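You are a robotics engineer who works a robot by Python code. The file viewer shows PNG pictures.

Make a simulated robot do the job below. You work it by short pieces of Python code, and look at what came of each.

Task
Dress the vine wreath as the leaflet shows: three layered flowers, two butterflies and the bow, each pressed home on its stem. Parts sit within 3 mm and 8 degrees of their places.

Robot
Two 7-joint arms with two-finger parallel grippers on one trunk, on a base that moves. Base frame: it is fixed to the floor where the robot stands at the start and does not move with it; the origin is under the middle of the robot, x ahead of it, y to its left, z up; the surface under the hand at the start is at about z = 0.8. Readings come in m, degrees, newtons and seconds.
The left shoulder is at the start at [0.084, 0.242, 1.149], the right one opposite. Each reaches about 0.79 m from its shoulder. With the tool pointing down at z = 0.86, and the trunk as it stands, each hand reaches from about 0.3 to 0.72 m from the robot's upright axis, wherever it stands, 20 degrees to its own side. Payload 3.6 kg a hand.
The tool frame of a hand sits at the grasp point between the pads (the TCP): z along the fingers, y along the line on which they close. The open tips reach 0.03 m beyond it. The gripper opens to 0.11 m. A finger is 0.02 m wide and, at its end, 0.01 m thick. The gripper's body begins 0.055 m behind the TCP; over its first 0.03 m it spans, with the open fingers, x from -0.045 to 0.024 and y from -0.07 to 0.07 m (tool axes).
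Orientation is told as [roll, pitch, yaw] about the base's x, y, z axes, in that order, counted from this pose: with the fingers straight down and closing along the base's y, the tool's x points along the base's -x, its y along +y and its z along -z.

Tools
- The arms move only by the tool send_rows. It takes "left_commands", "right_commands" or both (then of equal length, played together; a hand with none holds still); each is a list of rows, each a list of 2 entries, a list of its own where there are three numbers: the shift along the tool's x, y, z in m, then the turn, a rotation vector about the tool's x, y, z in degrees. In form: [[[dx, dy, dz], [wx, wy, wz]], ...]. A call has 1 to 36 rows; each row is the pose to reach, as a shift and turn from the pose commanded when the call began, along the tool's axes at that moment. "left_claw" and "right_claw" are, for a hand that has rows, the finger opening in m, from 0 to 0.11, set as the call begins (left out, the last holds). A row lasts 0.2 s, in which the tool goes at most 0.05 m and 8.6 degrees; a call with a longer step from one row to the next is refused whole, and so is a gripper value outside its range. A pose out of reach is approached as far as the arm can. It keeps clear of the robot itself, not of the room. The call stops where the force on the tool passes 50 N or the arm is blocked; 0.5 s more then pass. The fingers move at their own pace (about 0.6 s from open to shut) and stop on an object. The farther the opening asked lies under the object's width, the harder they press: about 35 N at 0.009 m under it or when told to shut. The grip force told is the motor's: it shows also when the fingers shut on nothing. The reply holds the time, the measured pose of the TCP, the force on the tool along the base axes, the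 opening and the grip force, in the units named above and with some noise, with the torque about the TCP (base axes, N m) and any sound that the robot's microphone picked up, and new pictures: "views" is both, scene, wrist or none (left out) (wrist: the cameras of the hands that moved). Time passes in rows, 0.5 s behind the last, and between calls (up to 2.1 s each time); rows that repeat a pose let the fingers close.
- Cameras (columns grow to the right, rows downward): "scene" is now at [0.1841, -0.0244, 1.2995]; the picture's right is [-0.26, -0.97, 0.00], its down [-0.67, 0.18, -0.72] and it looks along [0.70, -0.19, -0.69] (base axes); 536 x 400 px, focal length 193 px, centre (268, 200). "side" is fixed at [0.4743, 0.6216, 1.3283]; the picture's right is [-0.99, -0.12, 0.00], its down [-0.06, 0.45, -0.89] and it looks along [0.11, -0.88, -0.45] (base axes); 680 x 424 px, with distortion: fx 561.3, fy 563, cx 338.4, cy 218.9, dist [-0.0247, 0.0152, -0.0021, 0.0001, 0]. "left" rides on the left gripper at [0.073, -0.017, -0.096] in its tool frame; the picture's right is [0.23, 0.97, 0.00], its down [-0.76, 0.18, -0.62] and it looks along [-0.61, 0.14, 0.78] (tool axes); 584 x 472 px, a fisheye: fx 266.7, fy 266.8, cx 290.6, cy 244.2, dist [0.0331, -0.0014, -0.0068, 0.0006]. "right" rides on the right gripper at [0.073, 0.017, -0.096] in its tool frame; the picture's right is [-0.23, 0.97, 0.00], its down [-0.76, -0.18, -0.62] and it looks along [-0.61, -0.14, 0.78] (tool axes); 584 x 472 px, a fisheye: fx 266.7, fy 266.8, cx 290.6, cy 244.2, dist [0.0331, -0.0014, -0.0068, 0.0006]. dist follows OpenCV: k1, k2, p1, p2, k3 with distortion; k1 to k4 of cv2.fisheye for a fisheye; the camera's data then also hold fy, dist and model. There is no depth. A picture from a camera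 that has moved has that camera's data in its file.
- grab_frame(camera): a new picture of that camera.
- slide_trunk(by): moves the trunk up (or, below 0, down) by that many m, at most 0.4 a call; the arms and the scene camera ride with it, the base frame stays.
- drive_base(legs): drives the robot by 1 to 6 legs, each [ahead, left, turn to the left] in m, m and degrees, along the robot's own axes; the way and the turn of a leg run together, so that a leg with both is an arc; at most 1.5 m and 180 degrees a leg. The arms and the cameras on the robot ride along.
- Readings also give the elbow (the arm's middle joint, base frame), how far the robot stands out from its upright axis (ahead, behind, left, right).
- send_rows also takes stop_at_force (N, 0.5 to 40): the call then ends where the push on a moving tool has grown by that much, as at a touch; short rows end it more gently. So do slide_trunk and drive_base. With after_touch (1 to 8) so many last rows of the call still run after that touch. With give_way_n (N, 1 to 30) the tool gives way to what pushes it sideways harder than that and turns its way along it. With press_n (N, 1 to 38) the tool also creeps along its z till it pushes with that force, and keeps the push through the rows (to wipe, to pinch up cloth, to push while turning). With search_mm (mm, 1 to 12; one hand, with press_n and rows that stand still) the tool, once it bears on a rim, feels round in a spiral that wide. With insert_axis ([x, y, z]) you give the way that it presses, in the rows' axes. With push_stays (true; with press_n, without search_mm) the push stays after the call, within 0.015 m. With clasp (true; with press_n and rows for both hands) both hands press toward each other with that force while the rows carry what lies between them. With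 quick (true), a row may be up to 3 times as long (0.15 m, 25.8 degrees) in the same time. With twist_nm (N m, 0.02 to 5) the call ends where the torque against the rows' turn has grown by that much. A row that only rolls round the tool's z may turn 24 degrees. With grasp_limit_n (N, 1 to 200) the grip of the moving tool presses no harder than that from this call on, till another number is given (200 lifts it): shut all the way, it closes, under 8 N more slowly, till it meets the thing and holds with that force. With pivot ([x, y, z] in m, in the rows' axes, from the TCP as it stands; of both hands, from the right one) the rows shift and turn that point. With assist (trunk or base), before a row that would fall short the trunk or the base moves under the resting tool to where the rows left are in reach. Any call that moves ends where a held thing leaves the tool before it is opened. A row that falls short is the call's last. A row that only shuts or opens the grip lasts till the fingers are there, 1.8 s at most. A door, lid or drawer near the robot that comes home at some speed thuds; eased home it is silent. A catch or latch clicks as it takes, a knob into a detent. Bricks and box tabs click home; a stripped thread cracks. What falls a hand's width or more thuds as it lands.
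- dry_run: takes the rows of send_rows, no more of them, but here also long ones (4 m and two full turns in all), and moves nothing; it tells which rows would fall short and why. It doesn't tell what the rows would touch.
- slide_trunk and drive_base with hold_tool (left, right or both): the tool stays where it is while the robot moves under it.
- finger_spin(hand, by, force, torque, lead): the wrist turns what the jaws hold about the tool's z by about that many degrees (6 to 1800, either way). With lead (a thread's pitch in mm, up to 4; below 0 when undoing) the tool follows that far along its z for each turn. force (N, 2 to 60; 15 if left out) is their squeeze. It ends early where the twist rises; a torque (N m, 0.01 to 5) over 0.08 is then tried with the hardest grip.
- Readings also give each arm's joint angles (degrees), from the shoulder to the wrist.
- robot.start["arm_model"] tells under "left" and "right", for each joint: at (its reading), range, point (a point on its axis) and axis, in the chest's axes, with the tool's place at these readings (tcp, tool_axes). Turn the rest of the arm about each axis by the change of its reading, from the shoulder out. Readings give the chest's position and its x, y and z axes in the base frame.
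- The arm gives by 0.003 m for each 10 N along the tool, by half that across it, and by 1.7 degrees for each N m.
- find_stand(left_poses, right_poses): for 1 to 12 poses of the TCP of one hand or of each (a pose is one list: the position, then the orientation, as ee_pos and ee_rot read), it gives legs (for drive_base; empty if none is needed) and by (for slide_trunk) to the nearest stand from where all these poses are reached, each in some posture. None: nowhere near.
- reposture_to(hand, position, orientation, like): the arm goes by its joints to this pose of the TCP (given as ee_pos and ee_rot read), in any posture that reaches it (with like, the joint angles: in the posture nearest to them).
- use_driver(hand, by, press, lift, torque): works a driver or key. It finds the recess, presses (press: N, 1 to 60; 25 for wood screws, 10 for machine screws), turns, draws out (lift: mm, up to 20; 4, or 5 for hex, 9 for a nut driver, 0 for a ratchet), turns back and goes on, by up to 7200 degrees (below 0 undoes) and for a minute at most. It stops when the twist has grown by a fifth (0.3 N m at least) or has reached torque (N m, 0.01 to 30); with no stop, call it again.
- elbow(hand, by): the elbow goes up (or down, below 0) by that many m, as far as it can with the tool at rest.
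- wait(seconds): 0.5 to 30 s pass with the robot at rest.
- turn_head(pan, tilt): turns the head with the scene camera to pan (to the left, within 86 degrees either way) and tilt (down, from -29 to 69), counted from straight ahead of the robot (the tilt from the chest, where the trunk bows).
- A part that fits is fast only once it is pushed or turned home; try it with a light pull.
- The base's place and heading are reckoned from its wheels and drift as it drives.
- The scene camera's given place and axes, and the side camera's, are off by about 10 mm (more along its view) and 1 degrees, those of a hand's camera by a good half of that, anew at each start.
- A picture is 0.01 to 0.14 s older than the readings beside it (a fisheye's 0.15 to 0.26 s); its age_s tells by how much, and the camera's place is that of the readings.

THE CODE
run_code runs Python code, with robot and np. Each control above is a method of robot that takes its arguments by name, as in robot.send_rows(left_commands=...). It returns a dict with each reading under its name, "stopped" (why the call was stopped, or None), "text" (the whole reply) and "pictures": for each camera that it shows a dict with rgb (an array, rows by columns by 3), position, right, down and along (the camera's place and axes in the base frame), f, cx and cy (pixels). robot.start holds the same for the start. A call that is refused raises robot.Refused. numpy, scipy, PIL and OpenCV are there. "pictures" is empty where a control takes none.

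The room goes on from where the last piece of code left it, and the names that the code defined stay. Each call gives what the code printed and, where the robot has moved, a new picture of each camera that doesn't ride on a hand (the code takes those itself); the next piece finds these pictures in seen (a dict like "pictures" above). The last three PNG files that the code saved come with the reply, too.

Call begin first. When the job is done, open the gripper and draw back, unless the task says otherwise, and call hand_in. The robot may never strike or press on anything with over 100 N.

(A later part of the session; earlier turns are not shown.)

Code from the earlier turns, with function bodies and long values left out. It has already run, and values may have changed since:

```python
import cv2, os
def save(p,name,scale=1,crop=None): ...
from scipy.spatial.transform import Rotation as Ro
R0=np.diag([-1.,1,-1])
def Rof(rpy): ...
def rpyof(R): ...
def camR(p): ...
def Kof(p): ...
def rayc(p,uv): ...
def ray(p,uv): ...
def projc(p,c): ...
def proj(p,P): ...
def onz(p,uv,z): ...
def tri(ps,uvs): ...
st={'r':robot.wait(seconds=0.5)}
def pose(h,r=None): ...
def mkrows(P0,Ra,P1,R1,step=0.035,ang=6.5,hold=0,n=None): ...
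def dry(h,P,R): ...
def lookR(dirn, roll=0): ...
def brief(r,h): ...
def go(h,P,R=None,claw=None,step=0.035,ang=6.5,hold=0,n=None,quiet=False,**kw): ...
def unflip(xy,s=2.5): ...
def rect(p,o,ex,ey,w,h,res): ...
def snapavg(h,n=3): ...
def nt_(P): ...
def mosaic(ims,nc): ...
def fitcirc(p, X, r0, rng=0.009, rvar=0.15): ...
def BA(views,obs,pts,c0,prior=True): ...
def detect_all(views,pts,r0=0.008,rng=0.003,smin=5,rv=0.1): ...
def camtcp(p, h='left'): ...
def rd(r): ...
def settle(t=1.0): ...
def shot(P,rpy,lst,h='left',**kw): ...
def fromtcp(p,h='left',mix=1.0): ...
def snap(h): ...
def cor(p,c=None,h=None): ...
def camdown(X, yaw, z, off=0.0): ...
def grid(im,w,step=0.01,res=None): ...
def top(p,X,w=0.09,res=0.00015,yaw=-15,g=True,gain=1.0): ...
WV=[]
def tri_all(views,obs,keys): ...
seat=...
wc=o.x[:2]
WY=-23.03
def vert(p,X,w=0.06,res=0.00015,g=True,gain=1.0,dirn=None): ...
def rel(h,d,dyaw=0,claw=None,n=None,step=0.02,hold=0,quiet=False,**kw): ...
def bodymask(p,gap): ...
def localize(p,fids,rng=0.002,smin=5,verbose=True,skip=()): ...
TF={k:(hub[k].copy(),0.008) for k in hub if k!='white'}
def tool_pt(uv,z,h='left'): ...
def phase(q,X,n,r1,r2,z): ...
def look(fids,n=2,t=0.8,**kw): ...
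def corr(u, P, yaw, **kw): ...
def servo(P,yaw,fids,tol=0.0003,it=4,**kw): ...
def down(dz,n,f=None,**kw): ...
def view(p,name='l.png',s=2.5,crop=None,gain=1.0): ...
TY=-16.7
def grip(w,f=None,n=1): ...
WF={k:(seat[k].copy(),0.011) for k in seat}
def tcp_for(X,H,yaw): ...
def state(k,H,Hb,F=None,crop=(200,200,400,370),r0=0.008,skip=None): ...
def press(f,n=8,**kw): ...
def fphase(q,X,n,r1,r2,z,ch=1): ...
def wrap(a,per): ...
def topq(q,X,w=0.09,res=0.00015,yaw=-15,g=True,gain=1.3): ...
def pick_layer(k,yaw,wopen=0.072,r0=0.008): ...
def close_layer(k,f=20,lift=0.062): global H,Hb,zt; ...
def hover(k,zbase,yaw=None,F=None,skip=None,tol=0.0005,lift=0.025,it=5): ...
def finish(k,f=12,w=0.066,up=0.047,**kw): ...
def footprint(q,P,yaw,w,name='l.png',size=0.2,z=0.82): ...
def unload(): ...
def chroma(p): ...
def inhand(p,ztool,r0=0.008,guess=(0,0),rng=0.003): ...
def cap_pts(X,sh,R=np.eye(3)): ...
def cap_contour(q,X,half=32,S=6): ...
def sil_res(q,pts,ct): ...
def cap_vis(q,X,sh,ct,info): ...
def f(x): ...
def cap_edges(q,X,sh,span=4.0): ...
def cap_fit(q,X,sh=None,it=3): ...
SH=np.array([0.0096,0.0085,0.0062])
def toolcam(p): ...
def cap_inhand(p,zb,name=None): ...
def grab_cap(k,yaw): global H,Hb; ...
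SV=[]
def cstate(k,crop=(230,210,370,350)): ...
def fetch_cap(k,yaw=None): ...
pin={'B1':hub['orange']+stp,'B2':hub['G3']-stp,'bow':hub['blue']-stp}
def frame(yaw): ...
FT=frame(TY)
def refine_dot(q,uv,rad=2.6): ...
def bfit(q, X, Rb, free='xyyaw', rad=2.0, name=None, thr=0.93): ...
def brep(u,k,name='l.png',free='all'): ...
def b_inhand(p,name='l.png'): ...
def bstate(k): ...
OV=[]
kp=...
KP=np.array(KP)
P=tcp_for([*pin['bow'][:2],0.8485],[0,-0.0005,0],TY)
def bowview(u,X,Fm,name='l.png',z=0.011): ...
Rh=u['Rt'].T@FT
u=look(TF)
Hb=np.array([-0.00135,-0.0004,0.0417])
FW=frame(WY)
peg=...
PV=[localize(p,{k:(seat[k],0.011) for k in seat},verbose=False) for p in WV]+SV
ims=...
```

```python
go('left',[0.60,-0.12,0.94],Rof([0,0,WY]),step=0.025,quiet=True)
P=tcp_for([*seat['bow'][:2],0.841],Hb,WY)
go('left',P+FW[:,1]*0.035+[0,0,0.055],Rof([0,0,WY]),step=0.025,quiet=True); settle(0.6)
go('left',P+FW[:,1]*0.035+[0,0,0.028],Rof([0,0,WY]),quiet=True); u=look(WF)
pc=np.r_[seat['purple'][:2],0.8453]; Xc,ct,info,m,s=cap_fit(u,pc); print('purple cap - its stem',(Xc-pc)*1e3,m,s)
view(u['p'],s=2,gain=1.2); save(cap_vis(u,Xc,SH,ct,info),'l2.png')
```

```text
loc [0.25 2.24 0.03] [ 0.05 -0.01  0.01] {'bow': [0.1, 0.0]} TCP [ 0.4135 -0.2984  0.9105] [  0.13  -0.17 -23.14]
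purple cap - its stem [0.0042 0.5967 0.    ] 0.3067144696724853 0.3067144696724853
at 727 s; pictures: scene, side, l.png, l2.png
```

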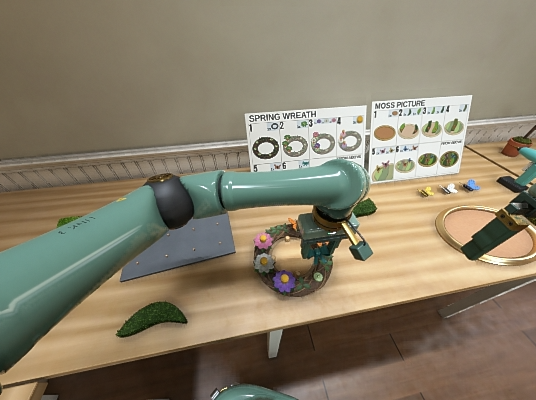

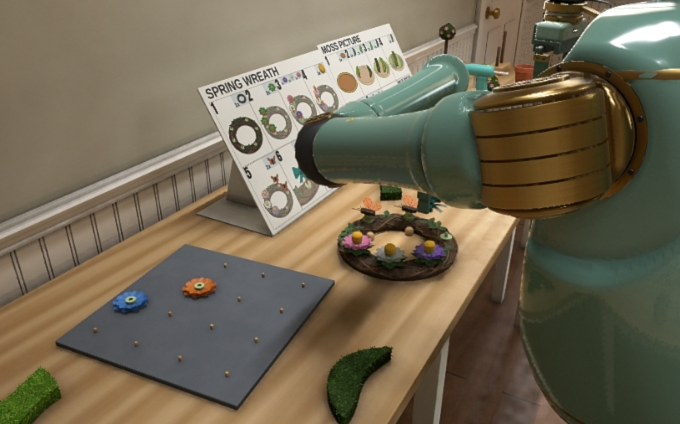

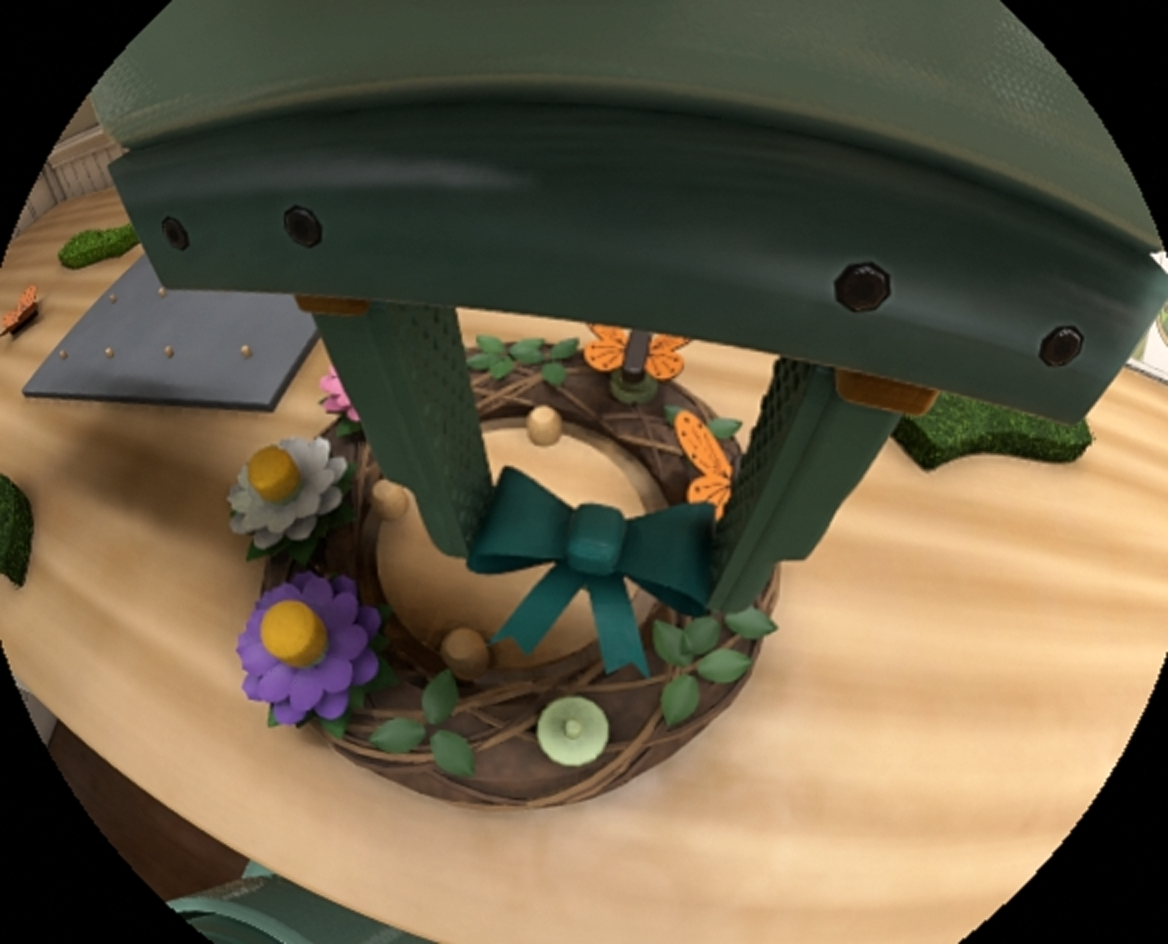

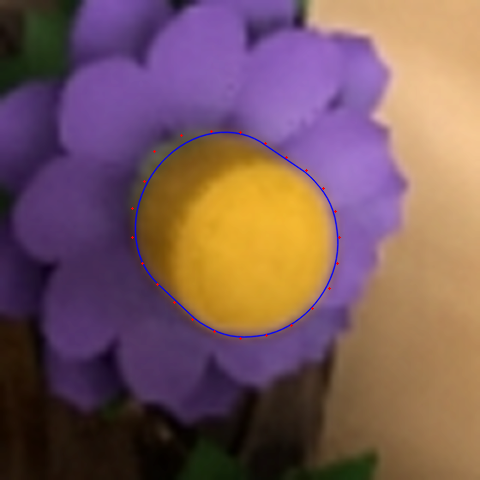

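```python
def look_cap():
    u=look({},verbose=False); X=cap_fit(u,Xc)[0]; d=Xc-X; u['position']=u['position']+d; u['T']=u['T']+d; u['d']=d; return u
corr(u,P+[0,0,0.028],WY); u=look(WF); print(u['T']-P); 
corr(u,P,WY)
for i in range(5):
    u=look_cap(); e=P-u['T']; print((u['d']*1e3).round(2),(e*1e3).round(2),(rpyof(u['Rt'])-[0,0,WY]).round(2))
    if np.linalg.norm(e[:2])<0.0005: break
    if i<4: corr(u,P,WY)
view(u['p'],'l2.png',s=2,gain=1.2)
bowview(u,np.r_[seat['bow'][:2],(u['T']+u['Rt']@Hb)[2]],FW)
```

```text
loc [0. 0. 0.] [0. 0. 0.] {} TCP [ 0.3788 -0.2852  0.9101] [  0.05  -0.21 -23.2 ]
[-0.0006  0.0002  0.0274]
[0.13 2.03 0.  ] [-0.43 -0.47 -0.45] [ 0.07 -0.18  0.38]
[0.35 2.68 0.  ] [-0.77 -0.51  0.85] [-0.28  0.31 -0.21]
[0.35 2.04 0.  ] [0.47 0.37 0.37] [ 0.1  -0.14  0.4 ]
[0.45 1.09 0.  ] [ 0.62  0.69 -0.89] [ 0.29 -0.13 -0.1 ]
[-0.55  1.5   0.  ] [-0.52  0.14 -0.68] [-0.25  0.47 -0.11]
at 736 s; pictures: scene, side, l2.png, l.png
```

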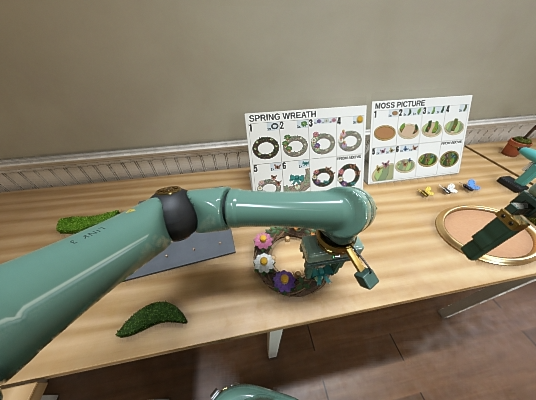

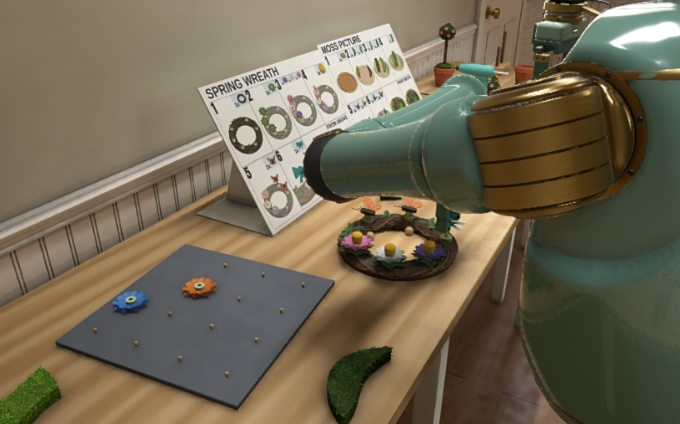

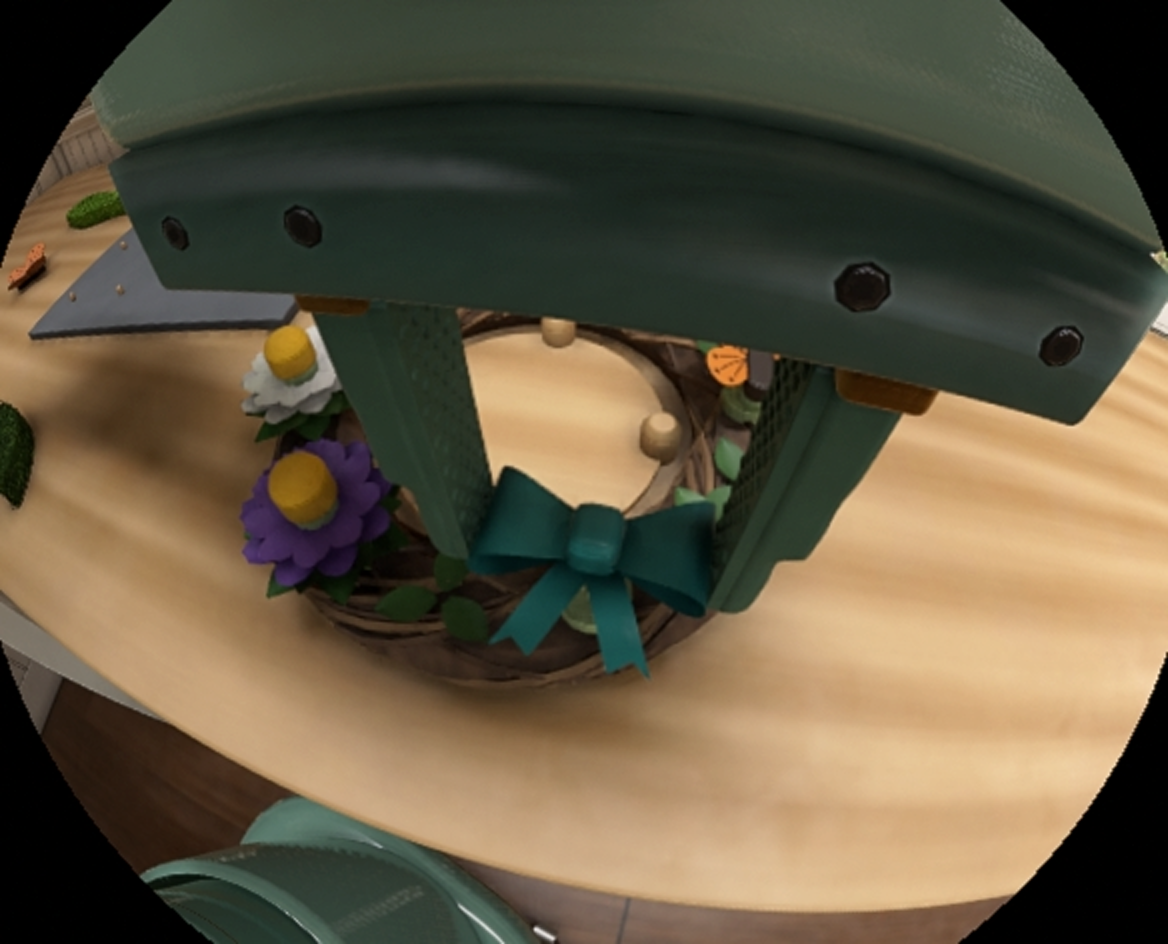

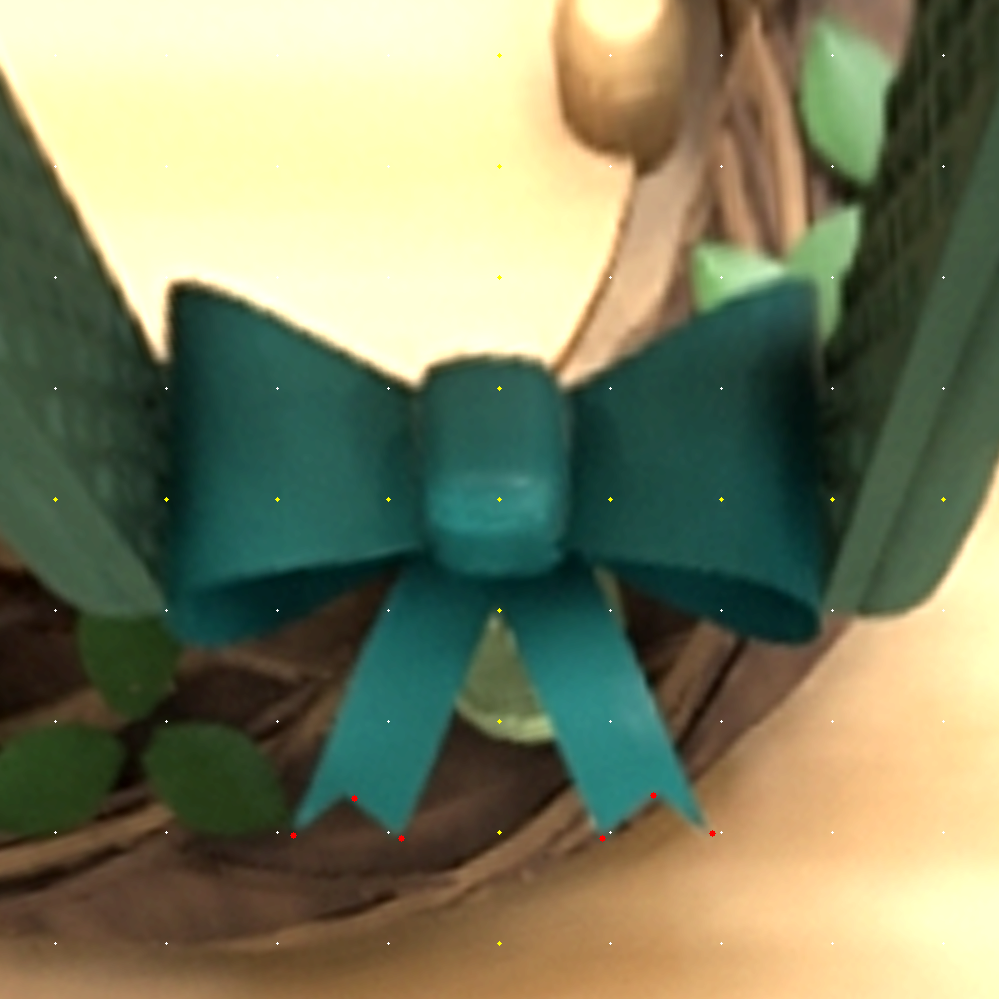

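```python
r=down(0.018,21,f=3.5); u=look_cap(); X=u['T']+u['Rt']@Hb; print('foot - seat',((X-seat['bow'])*1e3).round(2),brief(st['r'],'left'))
bowview(u,np.r_[seat['bow'][:2],X[2]],FW)
```

```text
left pos [0.3795, -0.2865, 0.867] rot [0.1, 0.6, -23.2] F [0.7, 0.6, 2.0] w 0.0551 gf 10.0 STOPPED: stopped in row 21 (left hand): the force on the tool changed by as much as was asked; the commanded pose now lies on the row's line, as far along as the tool got | left joints allow a turn about the tool's z of: [330.0, -30.0] ; heard: snap ; stopped in row 21 (left hand): the force on the tool changed by as much as was asked; the commanded pose now lies on the row's line, as far along as the tool got
foot - seat [ 0.33  0.18 -1.71] left pos [0.3793, -0.287, 0.8661] rot [0.1, 0.5, -23.3] F [-0.17, -0.1, 1.48] w 0.0551 gf 9.6
at 742 s; pictures: scene, side, l.png
```

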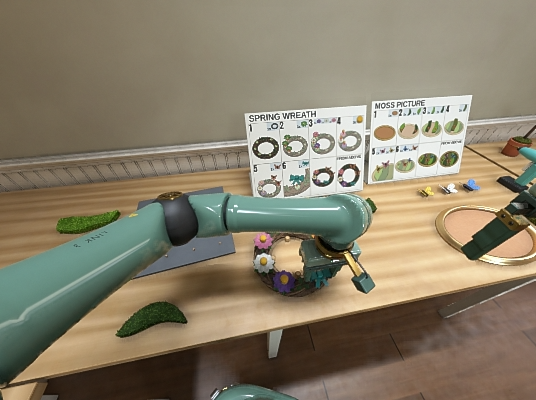

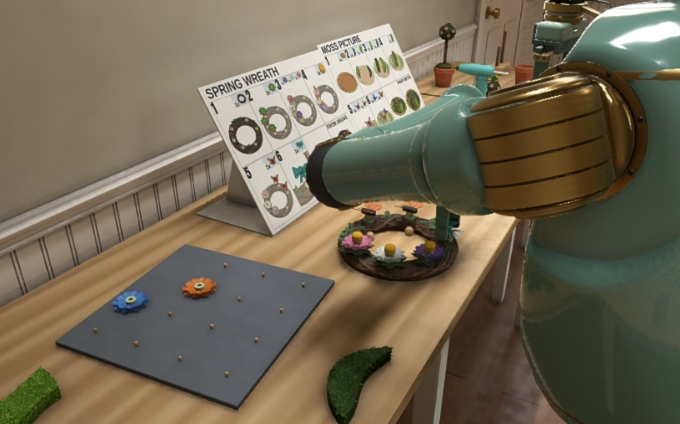

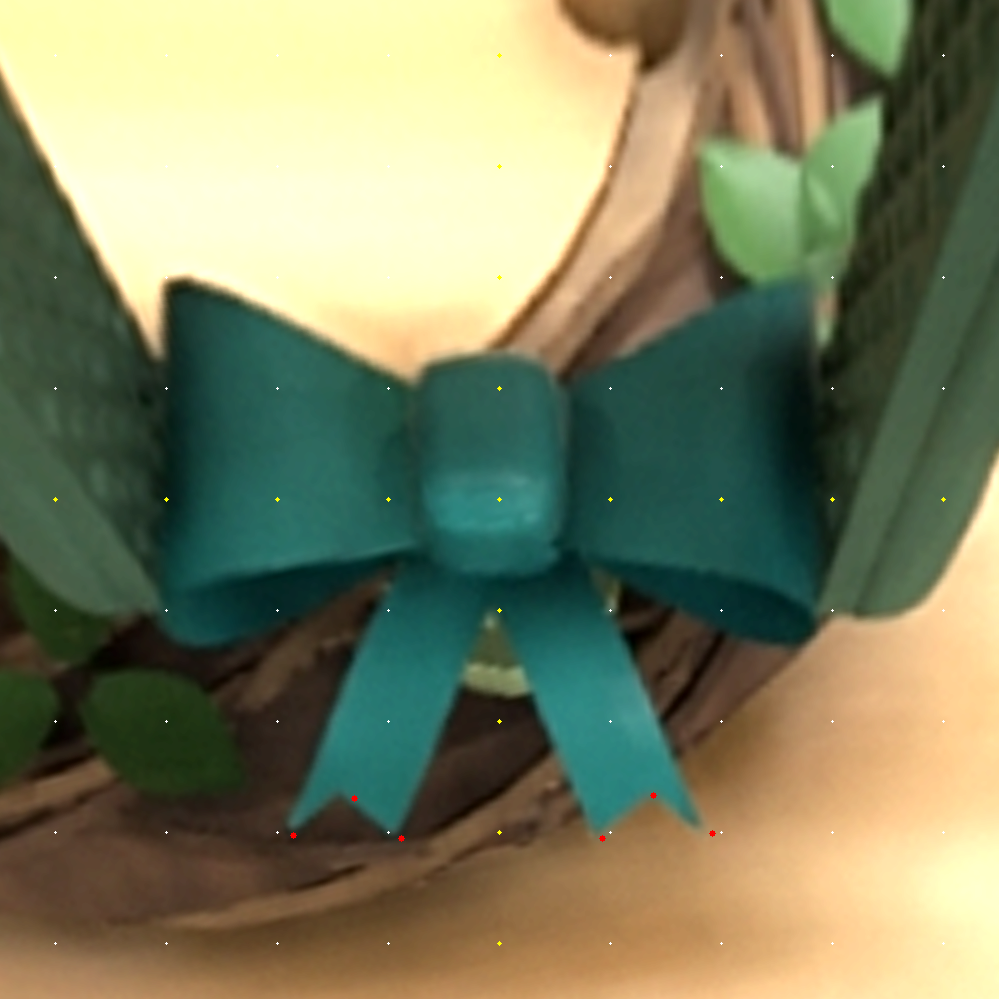

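```python
r=press(6,9); settle(0.6); print(brief(st['r'],'left')); unload(); grip(0.066,n=2); down(-0.08,6)
FVs=[]
for yaw,off,z in((WY,0.05,0.975),(-110,0.045,0.965),(-200,0.05,0.965)):
    go('left',camdown(wc,yaw,z,off),Rof([0,0,yaw]),claw=0.11,quiet=True); FVs.append(look({},verbose=False))
for k in('b1','b2'):
    for q in FVs:
        try:
            o=bfit(q,seat[k],FW,free='all'); print(k,((o[0]-seat[k])*1e3).round(1),Ro.from_matrix(FW.T@o[1]).as_rotvec(degrees=True).round(1),o[2:])
        except Exception as e: print(k,e)
for k in('pink','white','purple'):
    for q in FVs:
        try: X=cap_fit(q,np.r_[seat[k][:2],0.8453]); print(k,((X[0]-seat[k])*1e3).round(1),round(X[4],2),'petal phase',round(wrap(fphase(q,X[0],9,0.019,0.022,0.8425,0)[0]-WY-90,40),1))
        except Exception as e: print(k,e)
save(topq(FVs[0],[*wc,0.842],w=0.27,res=0.00024,yaw=WY,g=False,gain=1.15),'l.png')
save(topq(FVs[1],[*wc,0.842],w=0.27,res=0.00024,yaw=WY,g=False,gain=1.15),'l2.png')
```

```text
left pos [0.3793, -0.287, 0.8661] rot [0.1, 0.5, -23.2] F [-0.37, 1.44, 5.28] w 0.0551 gf 9.6 | left joints allow a turn about the tool's z of: [330.0, -30.0]
left pos [0.3793, -0.287, 0.8661] rot [0.1, 0.5, -23.2] F [-0.34, 1.71, 6.65] w 0.0551 gf 9.6
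after unload [-0.39, 0.53, 1.43]
left pos [0.3797, -0.2867, 0.8661] rot [0.1, 0.5, -23.2] F [-0.14, 0.41, 0.61] w 0.0662 gf 0.1 | left joints allow a turn about the tool's z of: [330.0, -30.0]
left pos [0.3806, -0.287, 0.9477] rot [0.1, 0.5, -23.2] F [0.2, 0.3, -0.2] w 0.0662 gf 0.1 | left joints allow a turn about the tool's z of: [350.0, -70.0]
b1 [-5.6  6.8  0.8] [-2.6  5.3  1.7] (8, 1.14)
b1 [-3.9  7.3  3.8] [-0.1  4.4  1.8] (6, 1.01)
b1 [ 0.8 -0.3 -0.7] [0.5 0.3 0.1] (14, 0.08)
b2 [3.3 7.3 0.8] [1.4 6.  1.6] (6, 0.94)
b2 [-0.8 -0.2 -0.7] [ 1.7 -5.8  1.5] (9, 1.43)
b2 [0.2 0.3 0. ] [-0.2  0.7 -0.2] (10, 0.11)
pink [ 0.1  0.3 18. ] 0.46 petal phase 0.2
pink [-0.6 -0.4 18. ] 0.4 petal phase -0.3
pink [ 0.6  0.1 18. ] 0.45 petal phase 0.1
white [-0.1 -0.  18. ] 0.32 petal phase 0.1
white [-0.5  0.3 18. ] 0.21 petal phase 0.5
white [ 0.6  0.4 18. ] 0.29 petal phase -0.2
purple [-0.1  0.3 18. ] 0.31 petal phase -1.6
purple [-0.9 -0.2 18. ] 0.22 petal phase -0.7
purple [-0.2  1.1 18. ] 0.4 petal phase -1.6
at 758 s; pictures: scene, side, l.png, l2.png
```

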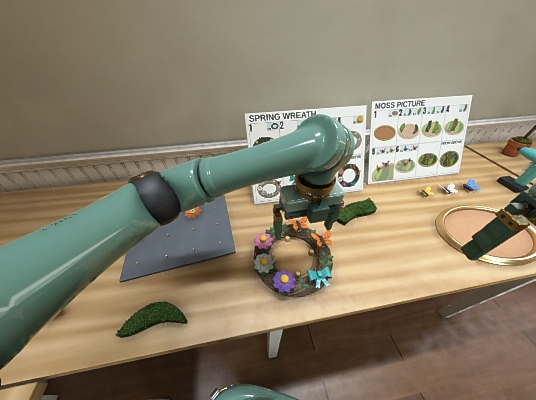

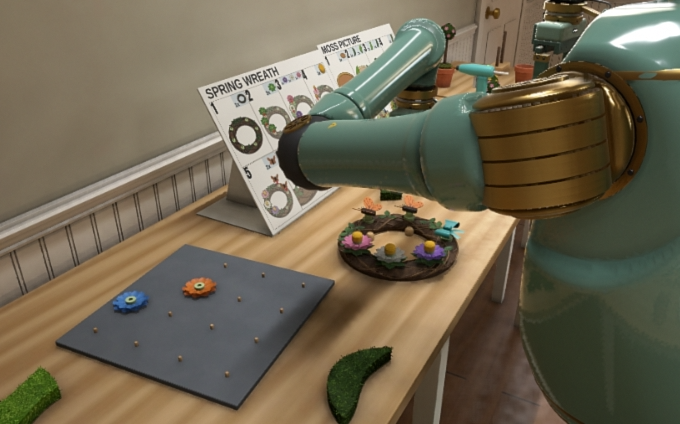

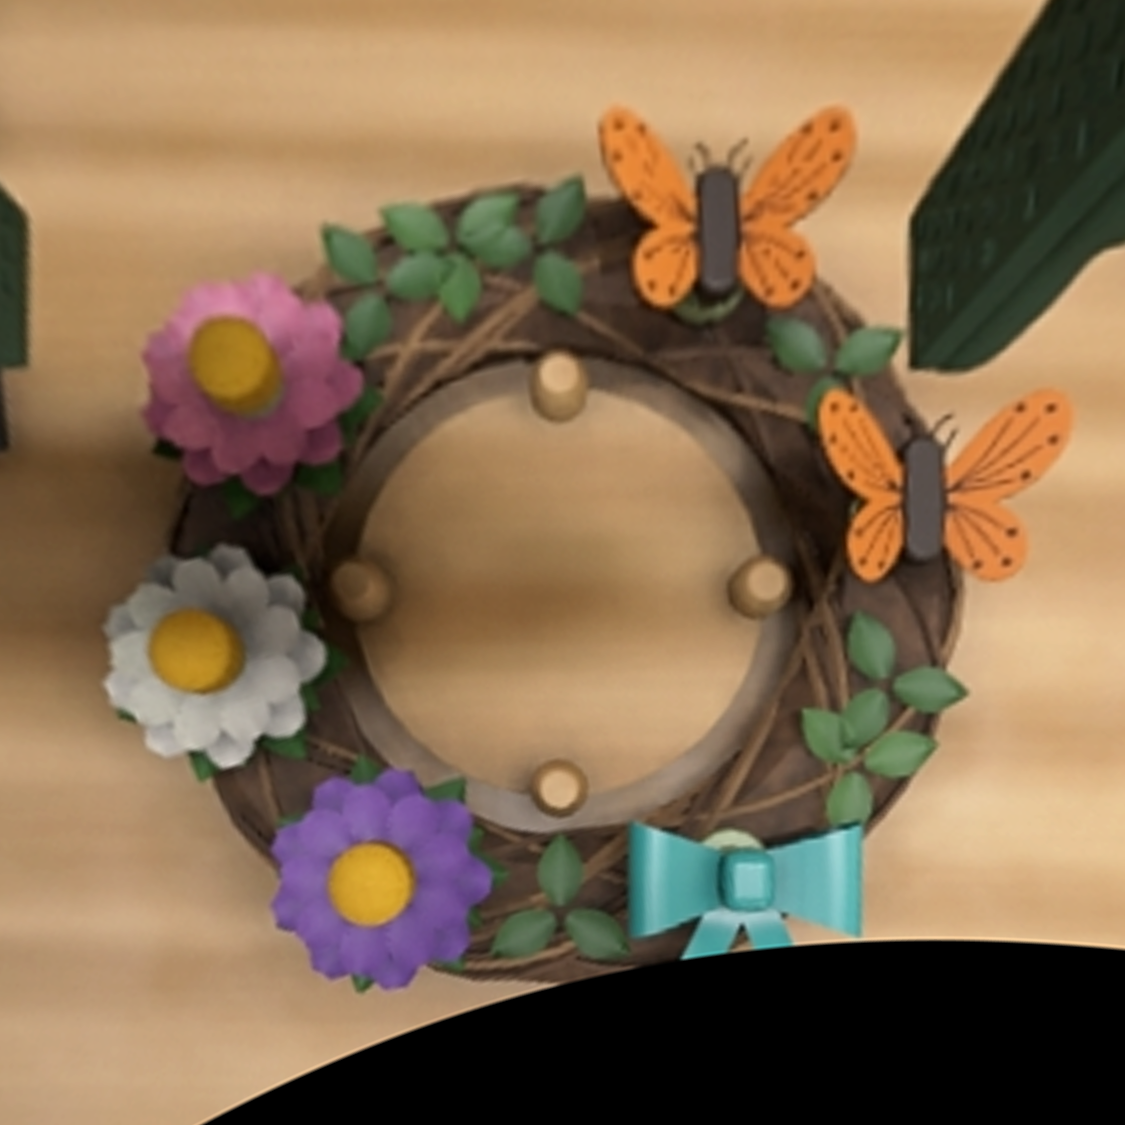

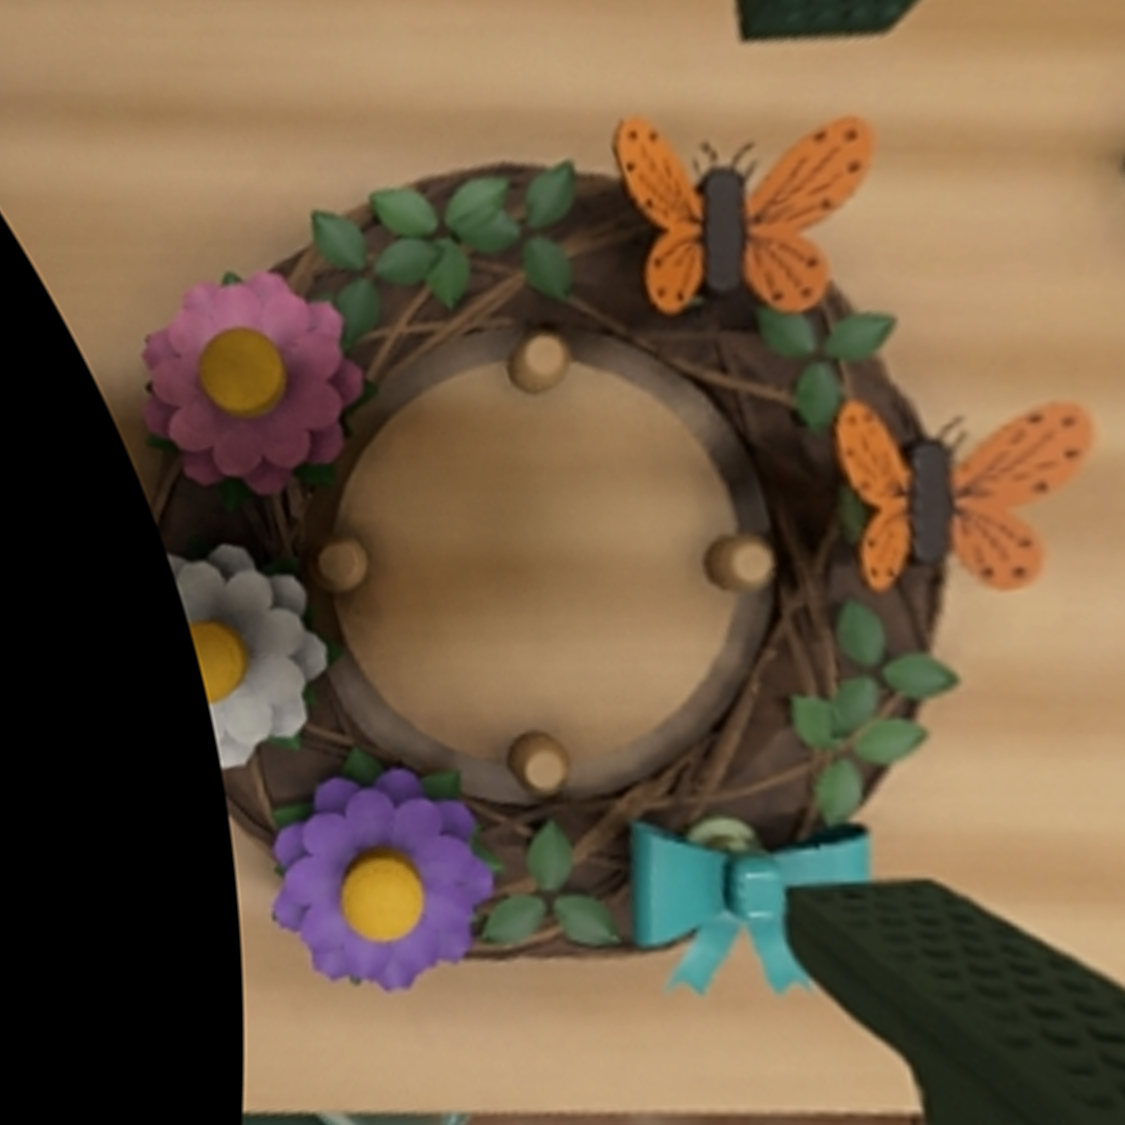

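```python
go('left',camdown(wc,-110,0.965,0.045),Rof([0,0,-110]),quiet=True)
mid=(seat['b1']+seat['b2'])/2
go('left',camdown(mid,-60,0.925,0.015),Rof([0,0,-60]),quiet=True); q=look({},verbose=False)
for k in('b1','b2'):
    o=bfit(q,seat[k],FW,free='all'); print(k,((o[0]-seat[k])*1e3).round(1),Ro.from_matrix(FW.T@o[1]).as_rotvec(degrees=True).round(1),o[2:])
go('left',camdown(seat['bow'],WY,0.925,0.02),Rof([0,0,WY]),quiet=True); q=look({},verbose=False); bowview(q,seat['bow'],FW,'l2.png')
go('left',[0.52,-0.19,0.96],Rof([0,0,-90]),quiet=True)
Pv=[0.515,-0.205,0.925]; Rv=Rof([0,-48,-113]); print(dry('left',Pv,Rv))
go('left',[0.515,-0.205,0.96],Rv,quiet=True); r=go('left',Pv,Rv,step=0.015); q=look({},verbose=False); print(q['position'],st['r']['left_elbow'])
view(q['p'],s=4,crop=(150,210,480,420),gain=1.3)
```

```text
b1 [-0.1 -0.3 -1. ] [ 0.2  0.1 -0.1] (14, 0.06)
b2 [-0.7 -0.2 -1.1] [ 0.1  0.1 -0.2] (14, 0.07)
every row is in reach
left pos [0.5155, -0.2048, 0.9256] rot [0.1, -48.0, -112.9] F [0.0, -0.6, 0.2] w 0.1101 gf 0.0 | left joints allow a turn about the tool's z of: [180.0, -160.0]
[ 0.5454 -0.1044  0.9375] [0.6241, 0.203, 0.997]
at 774 s; pictures: scene, side, l2.png, l.png
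```

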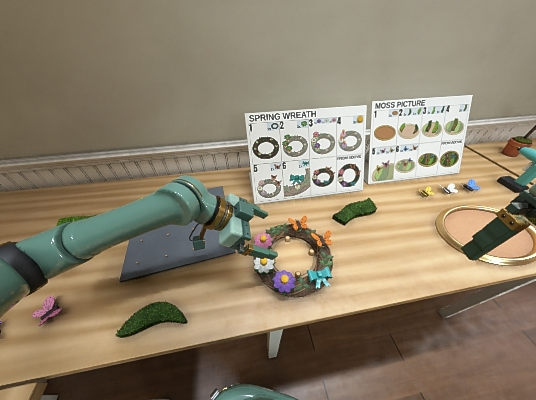

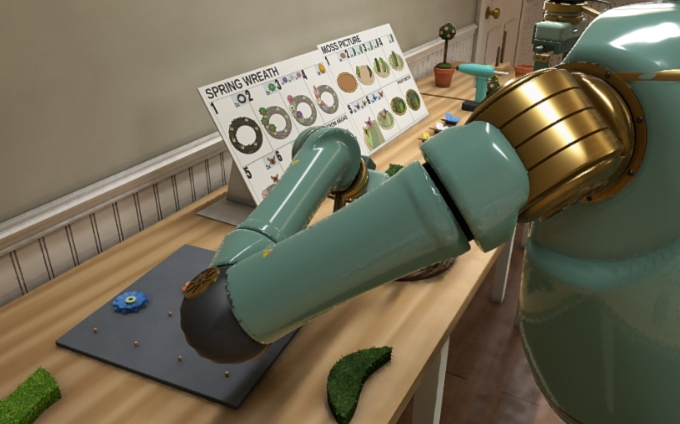

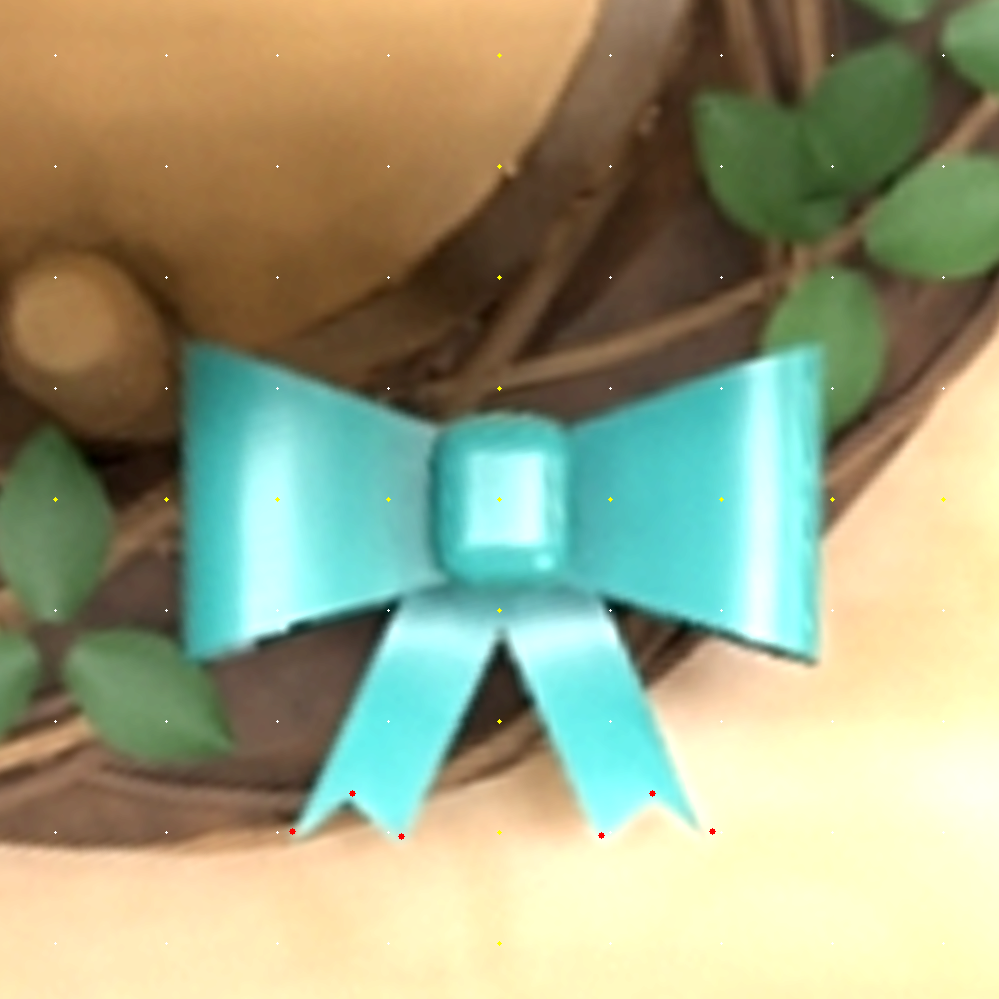

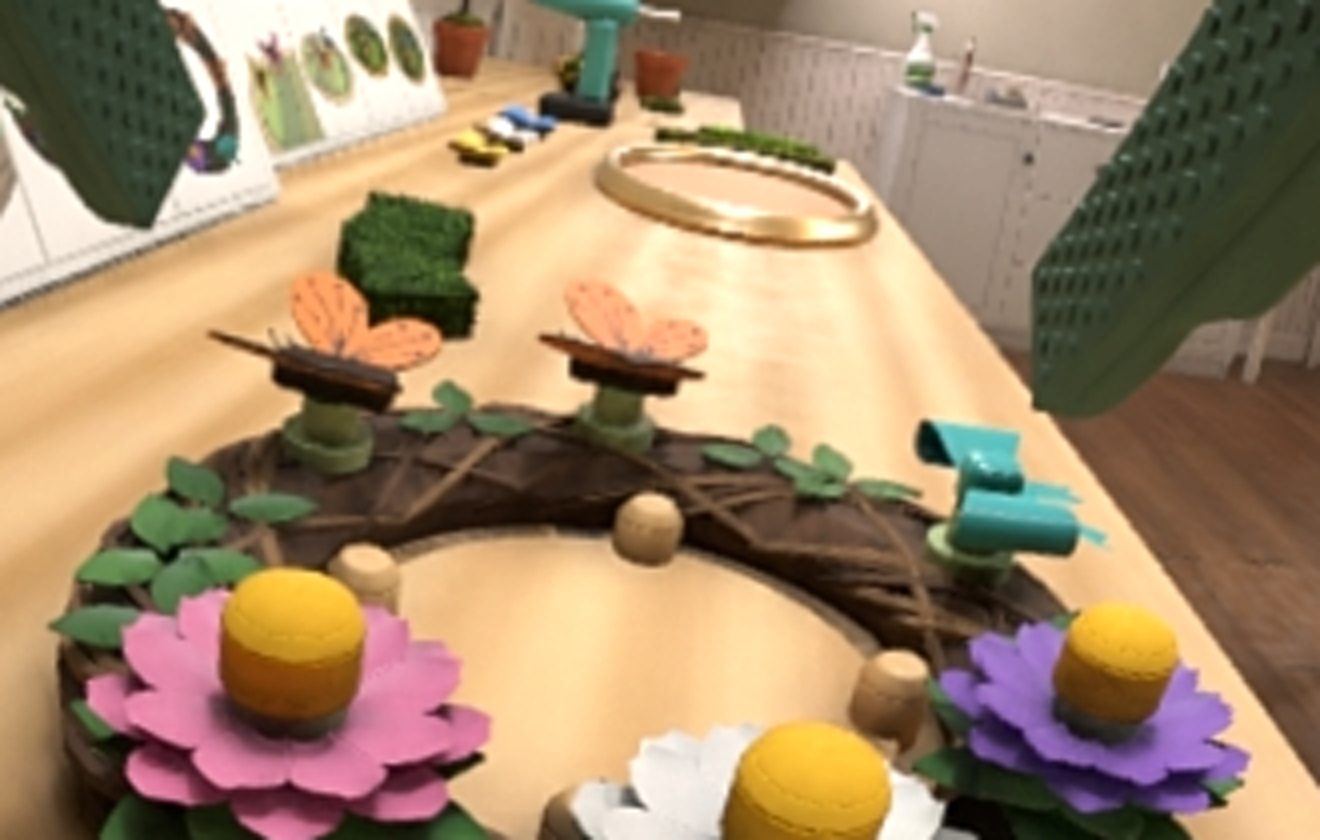

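```python
go('left',[0.53,-0.17,0.99],Rv,quiet=True)
go('left',[0.56,0.06,1.05],Rof([0,0,-70]),claw=0.11)
r=settle(2.0); print(brief(r,'left')); print(brief(r,'right'))
s=robot.grab_frame(camera='scene')['pictures']['scene']; save(s,'s.png',6,(230,195,360,310))
```

```text
left pos [0.5565, 0.0128, 1.0364] rot [-3.1, -9.3, -78.0] F [-0.1, 0.0, -0.9] w 0.1101 gf 0.0 | left hand out of reach, approached as far as the arm can: row 9 (row 9: joint 4 at its end (1 is at the shoulder); short by 0.025 m and 6.0 degrees) ; left joints allow a turn about the tool's z of: [270.0, -100.0]
left pos [0.5565, 0.0127, 1.0364] rot [-2.9, -9.2, -77.9] F [0.09, -0.06, 0.11] w 0.1101 gf 0.2
right pos [0.2022, -0.441, 1.0773] rot [-0.1, 0.2, -34.9] F [0.08, 0.04, -0.15] w 0.1099 gf 0.1
at 779 s; pictures: scene, side, s.png
```

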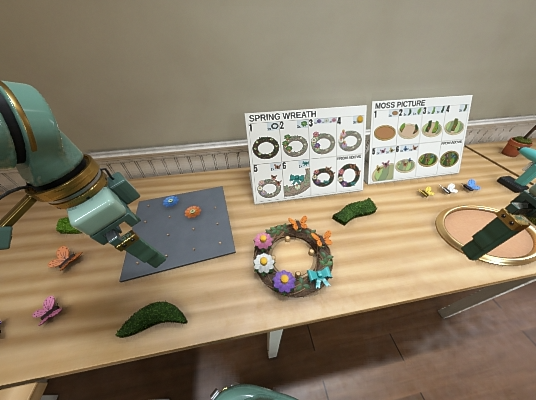

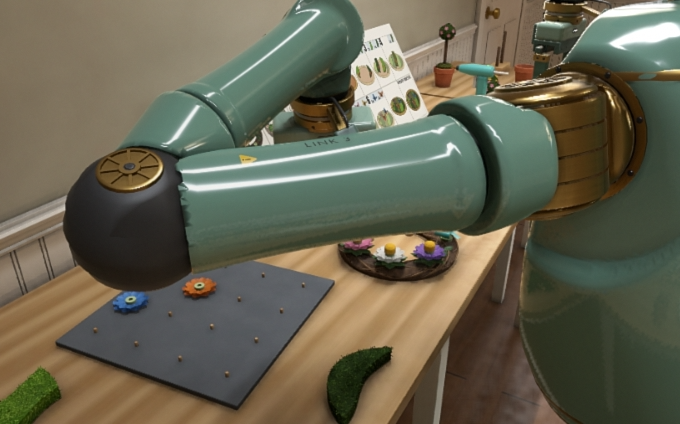

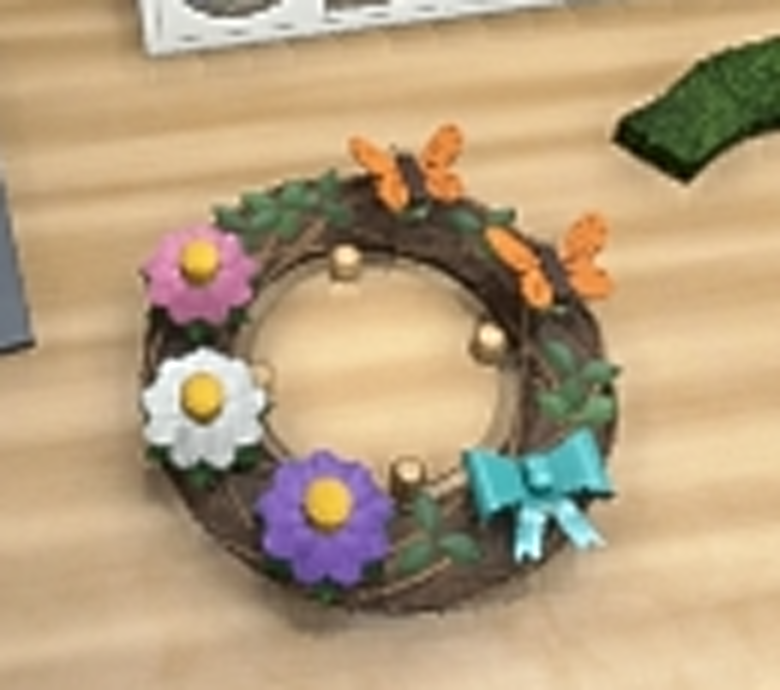

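Request:
hand_in()

```text
Handed in.
```

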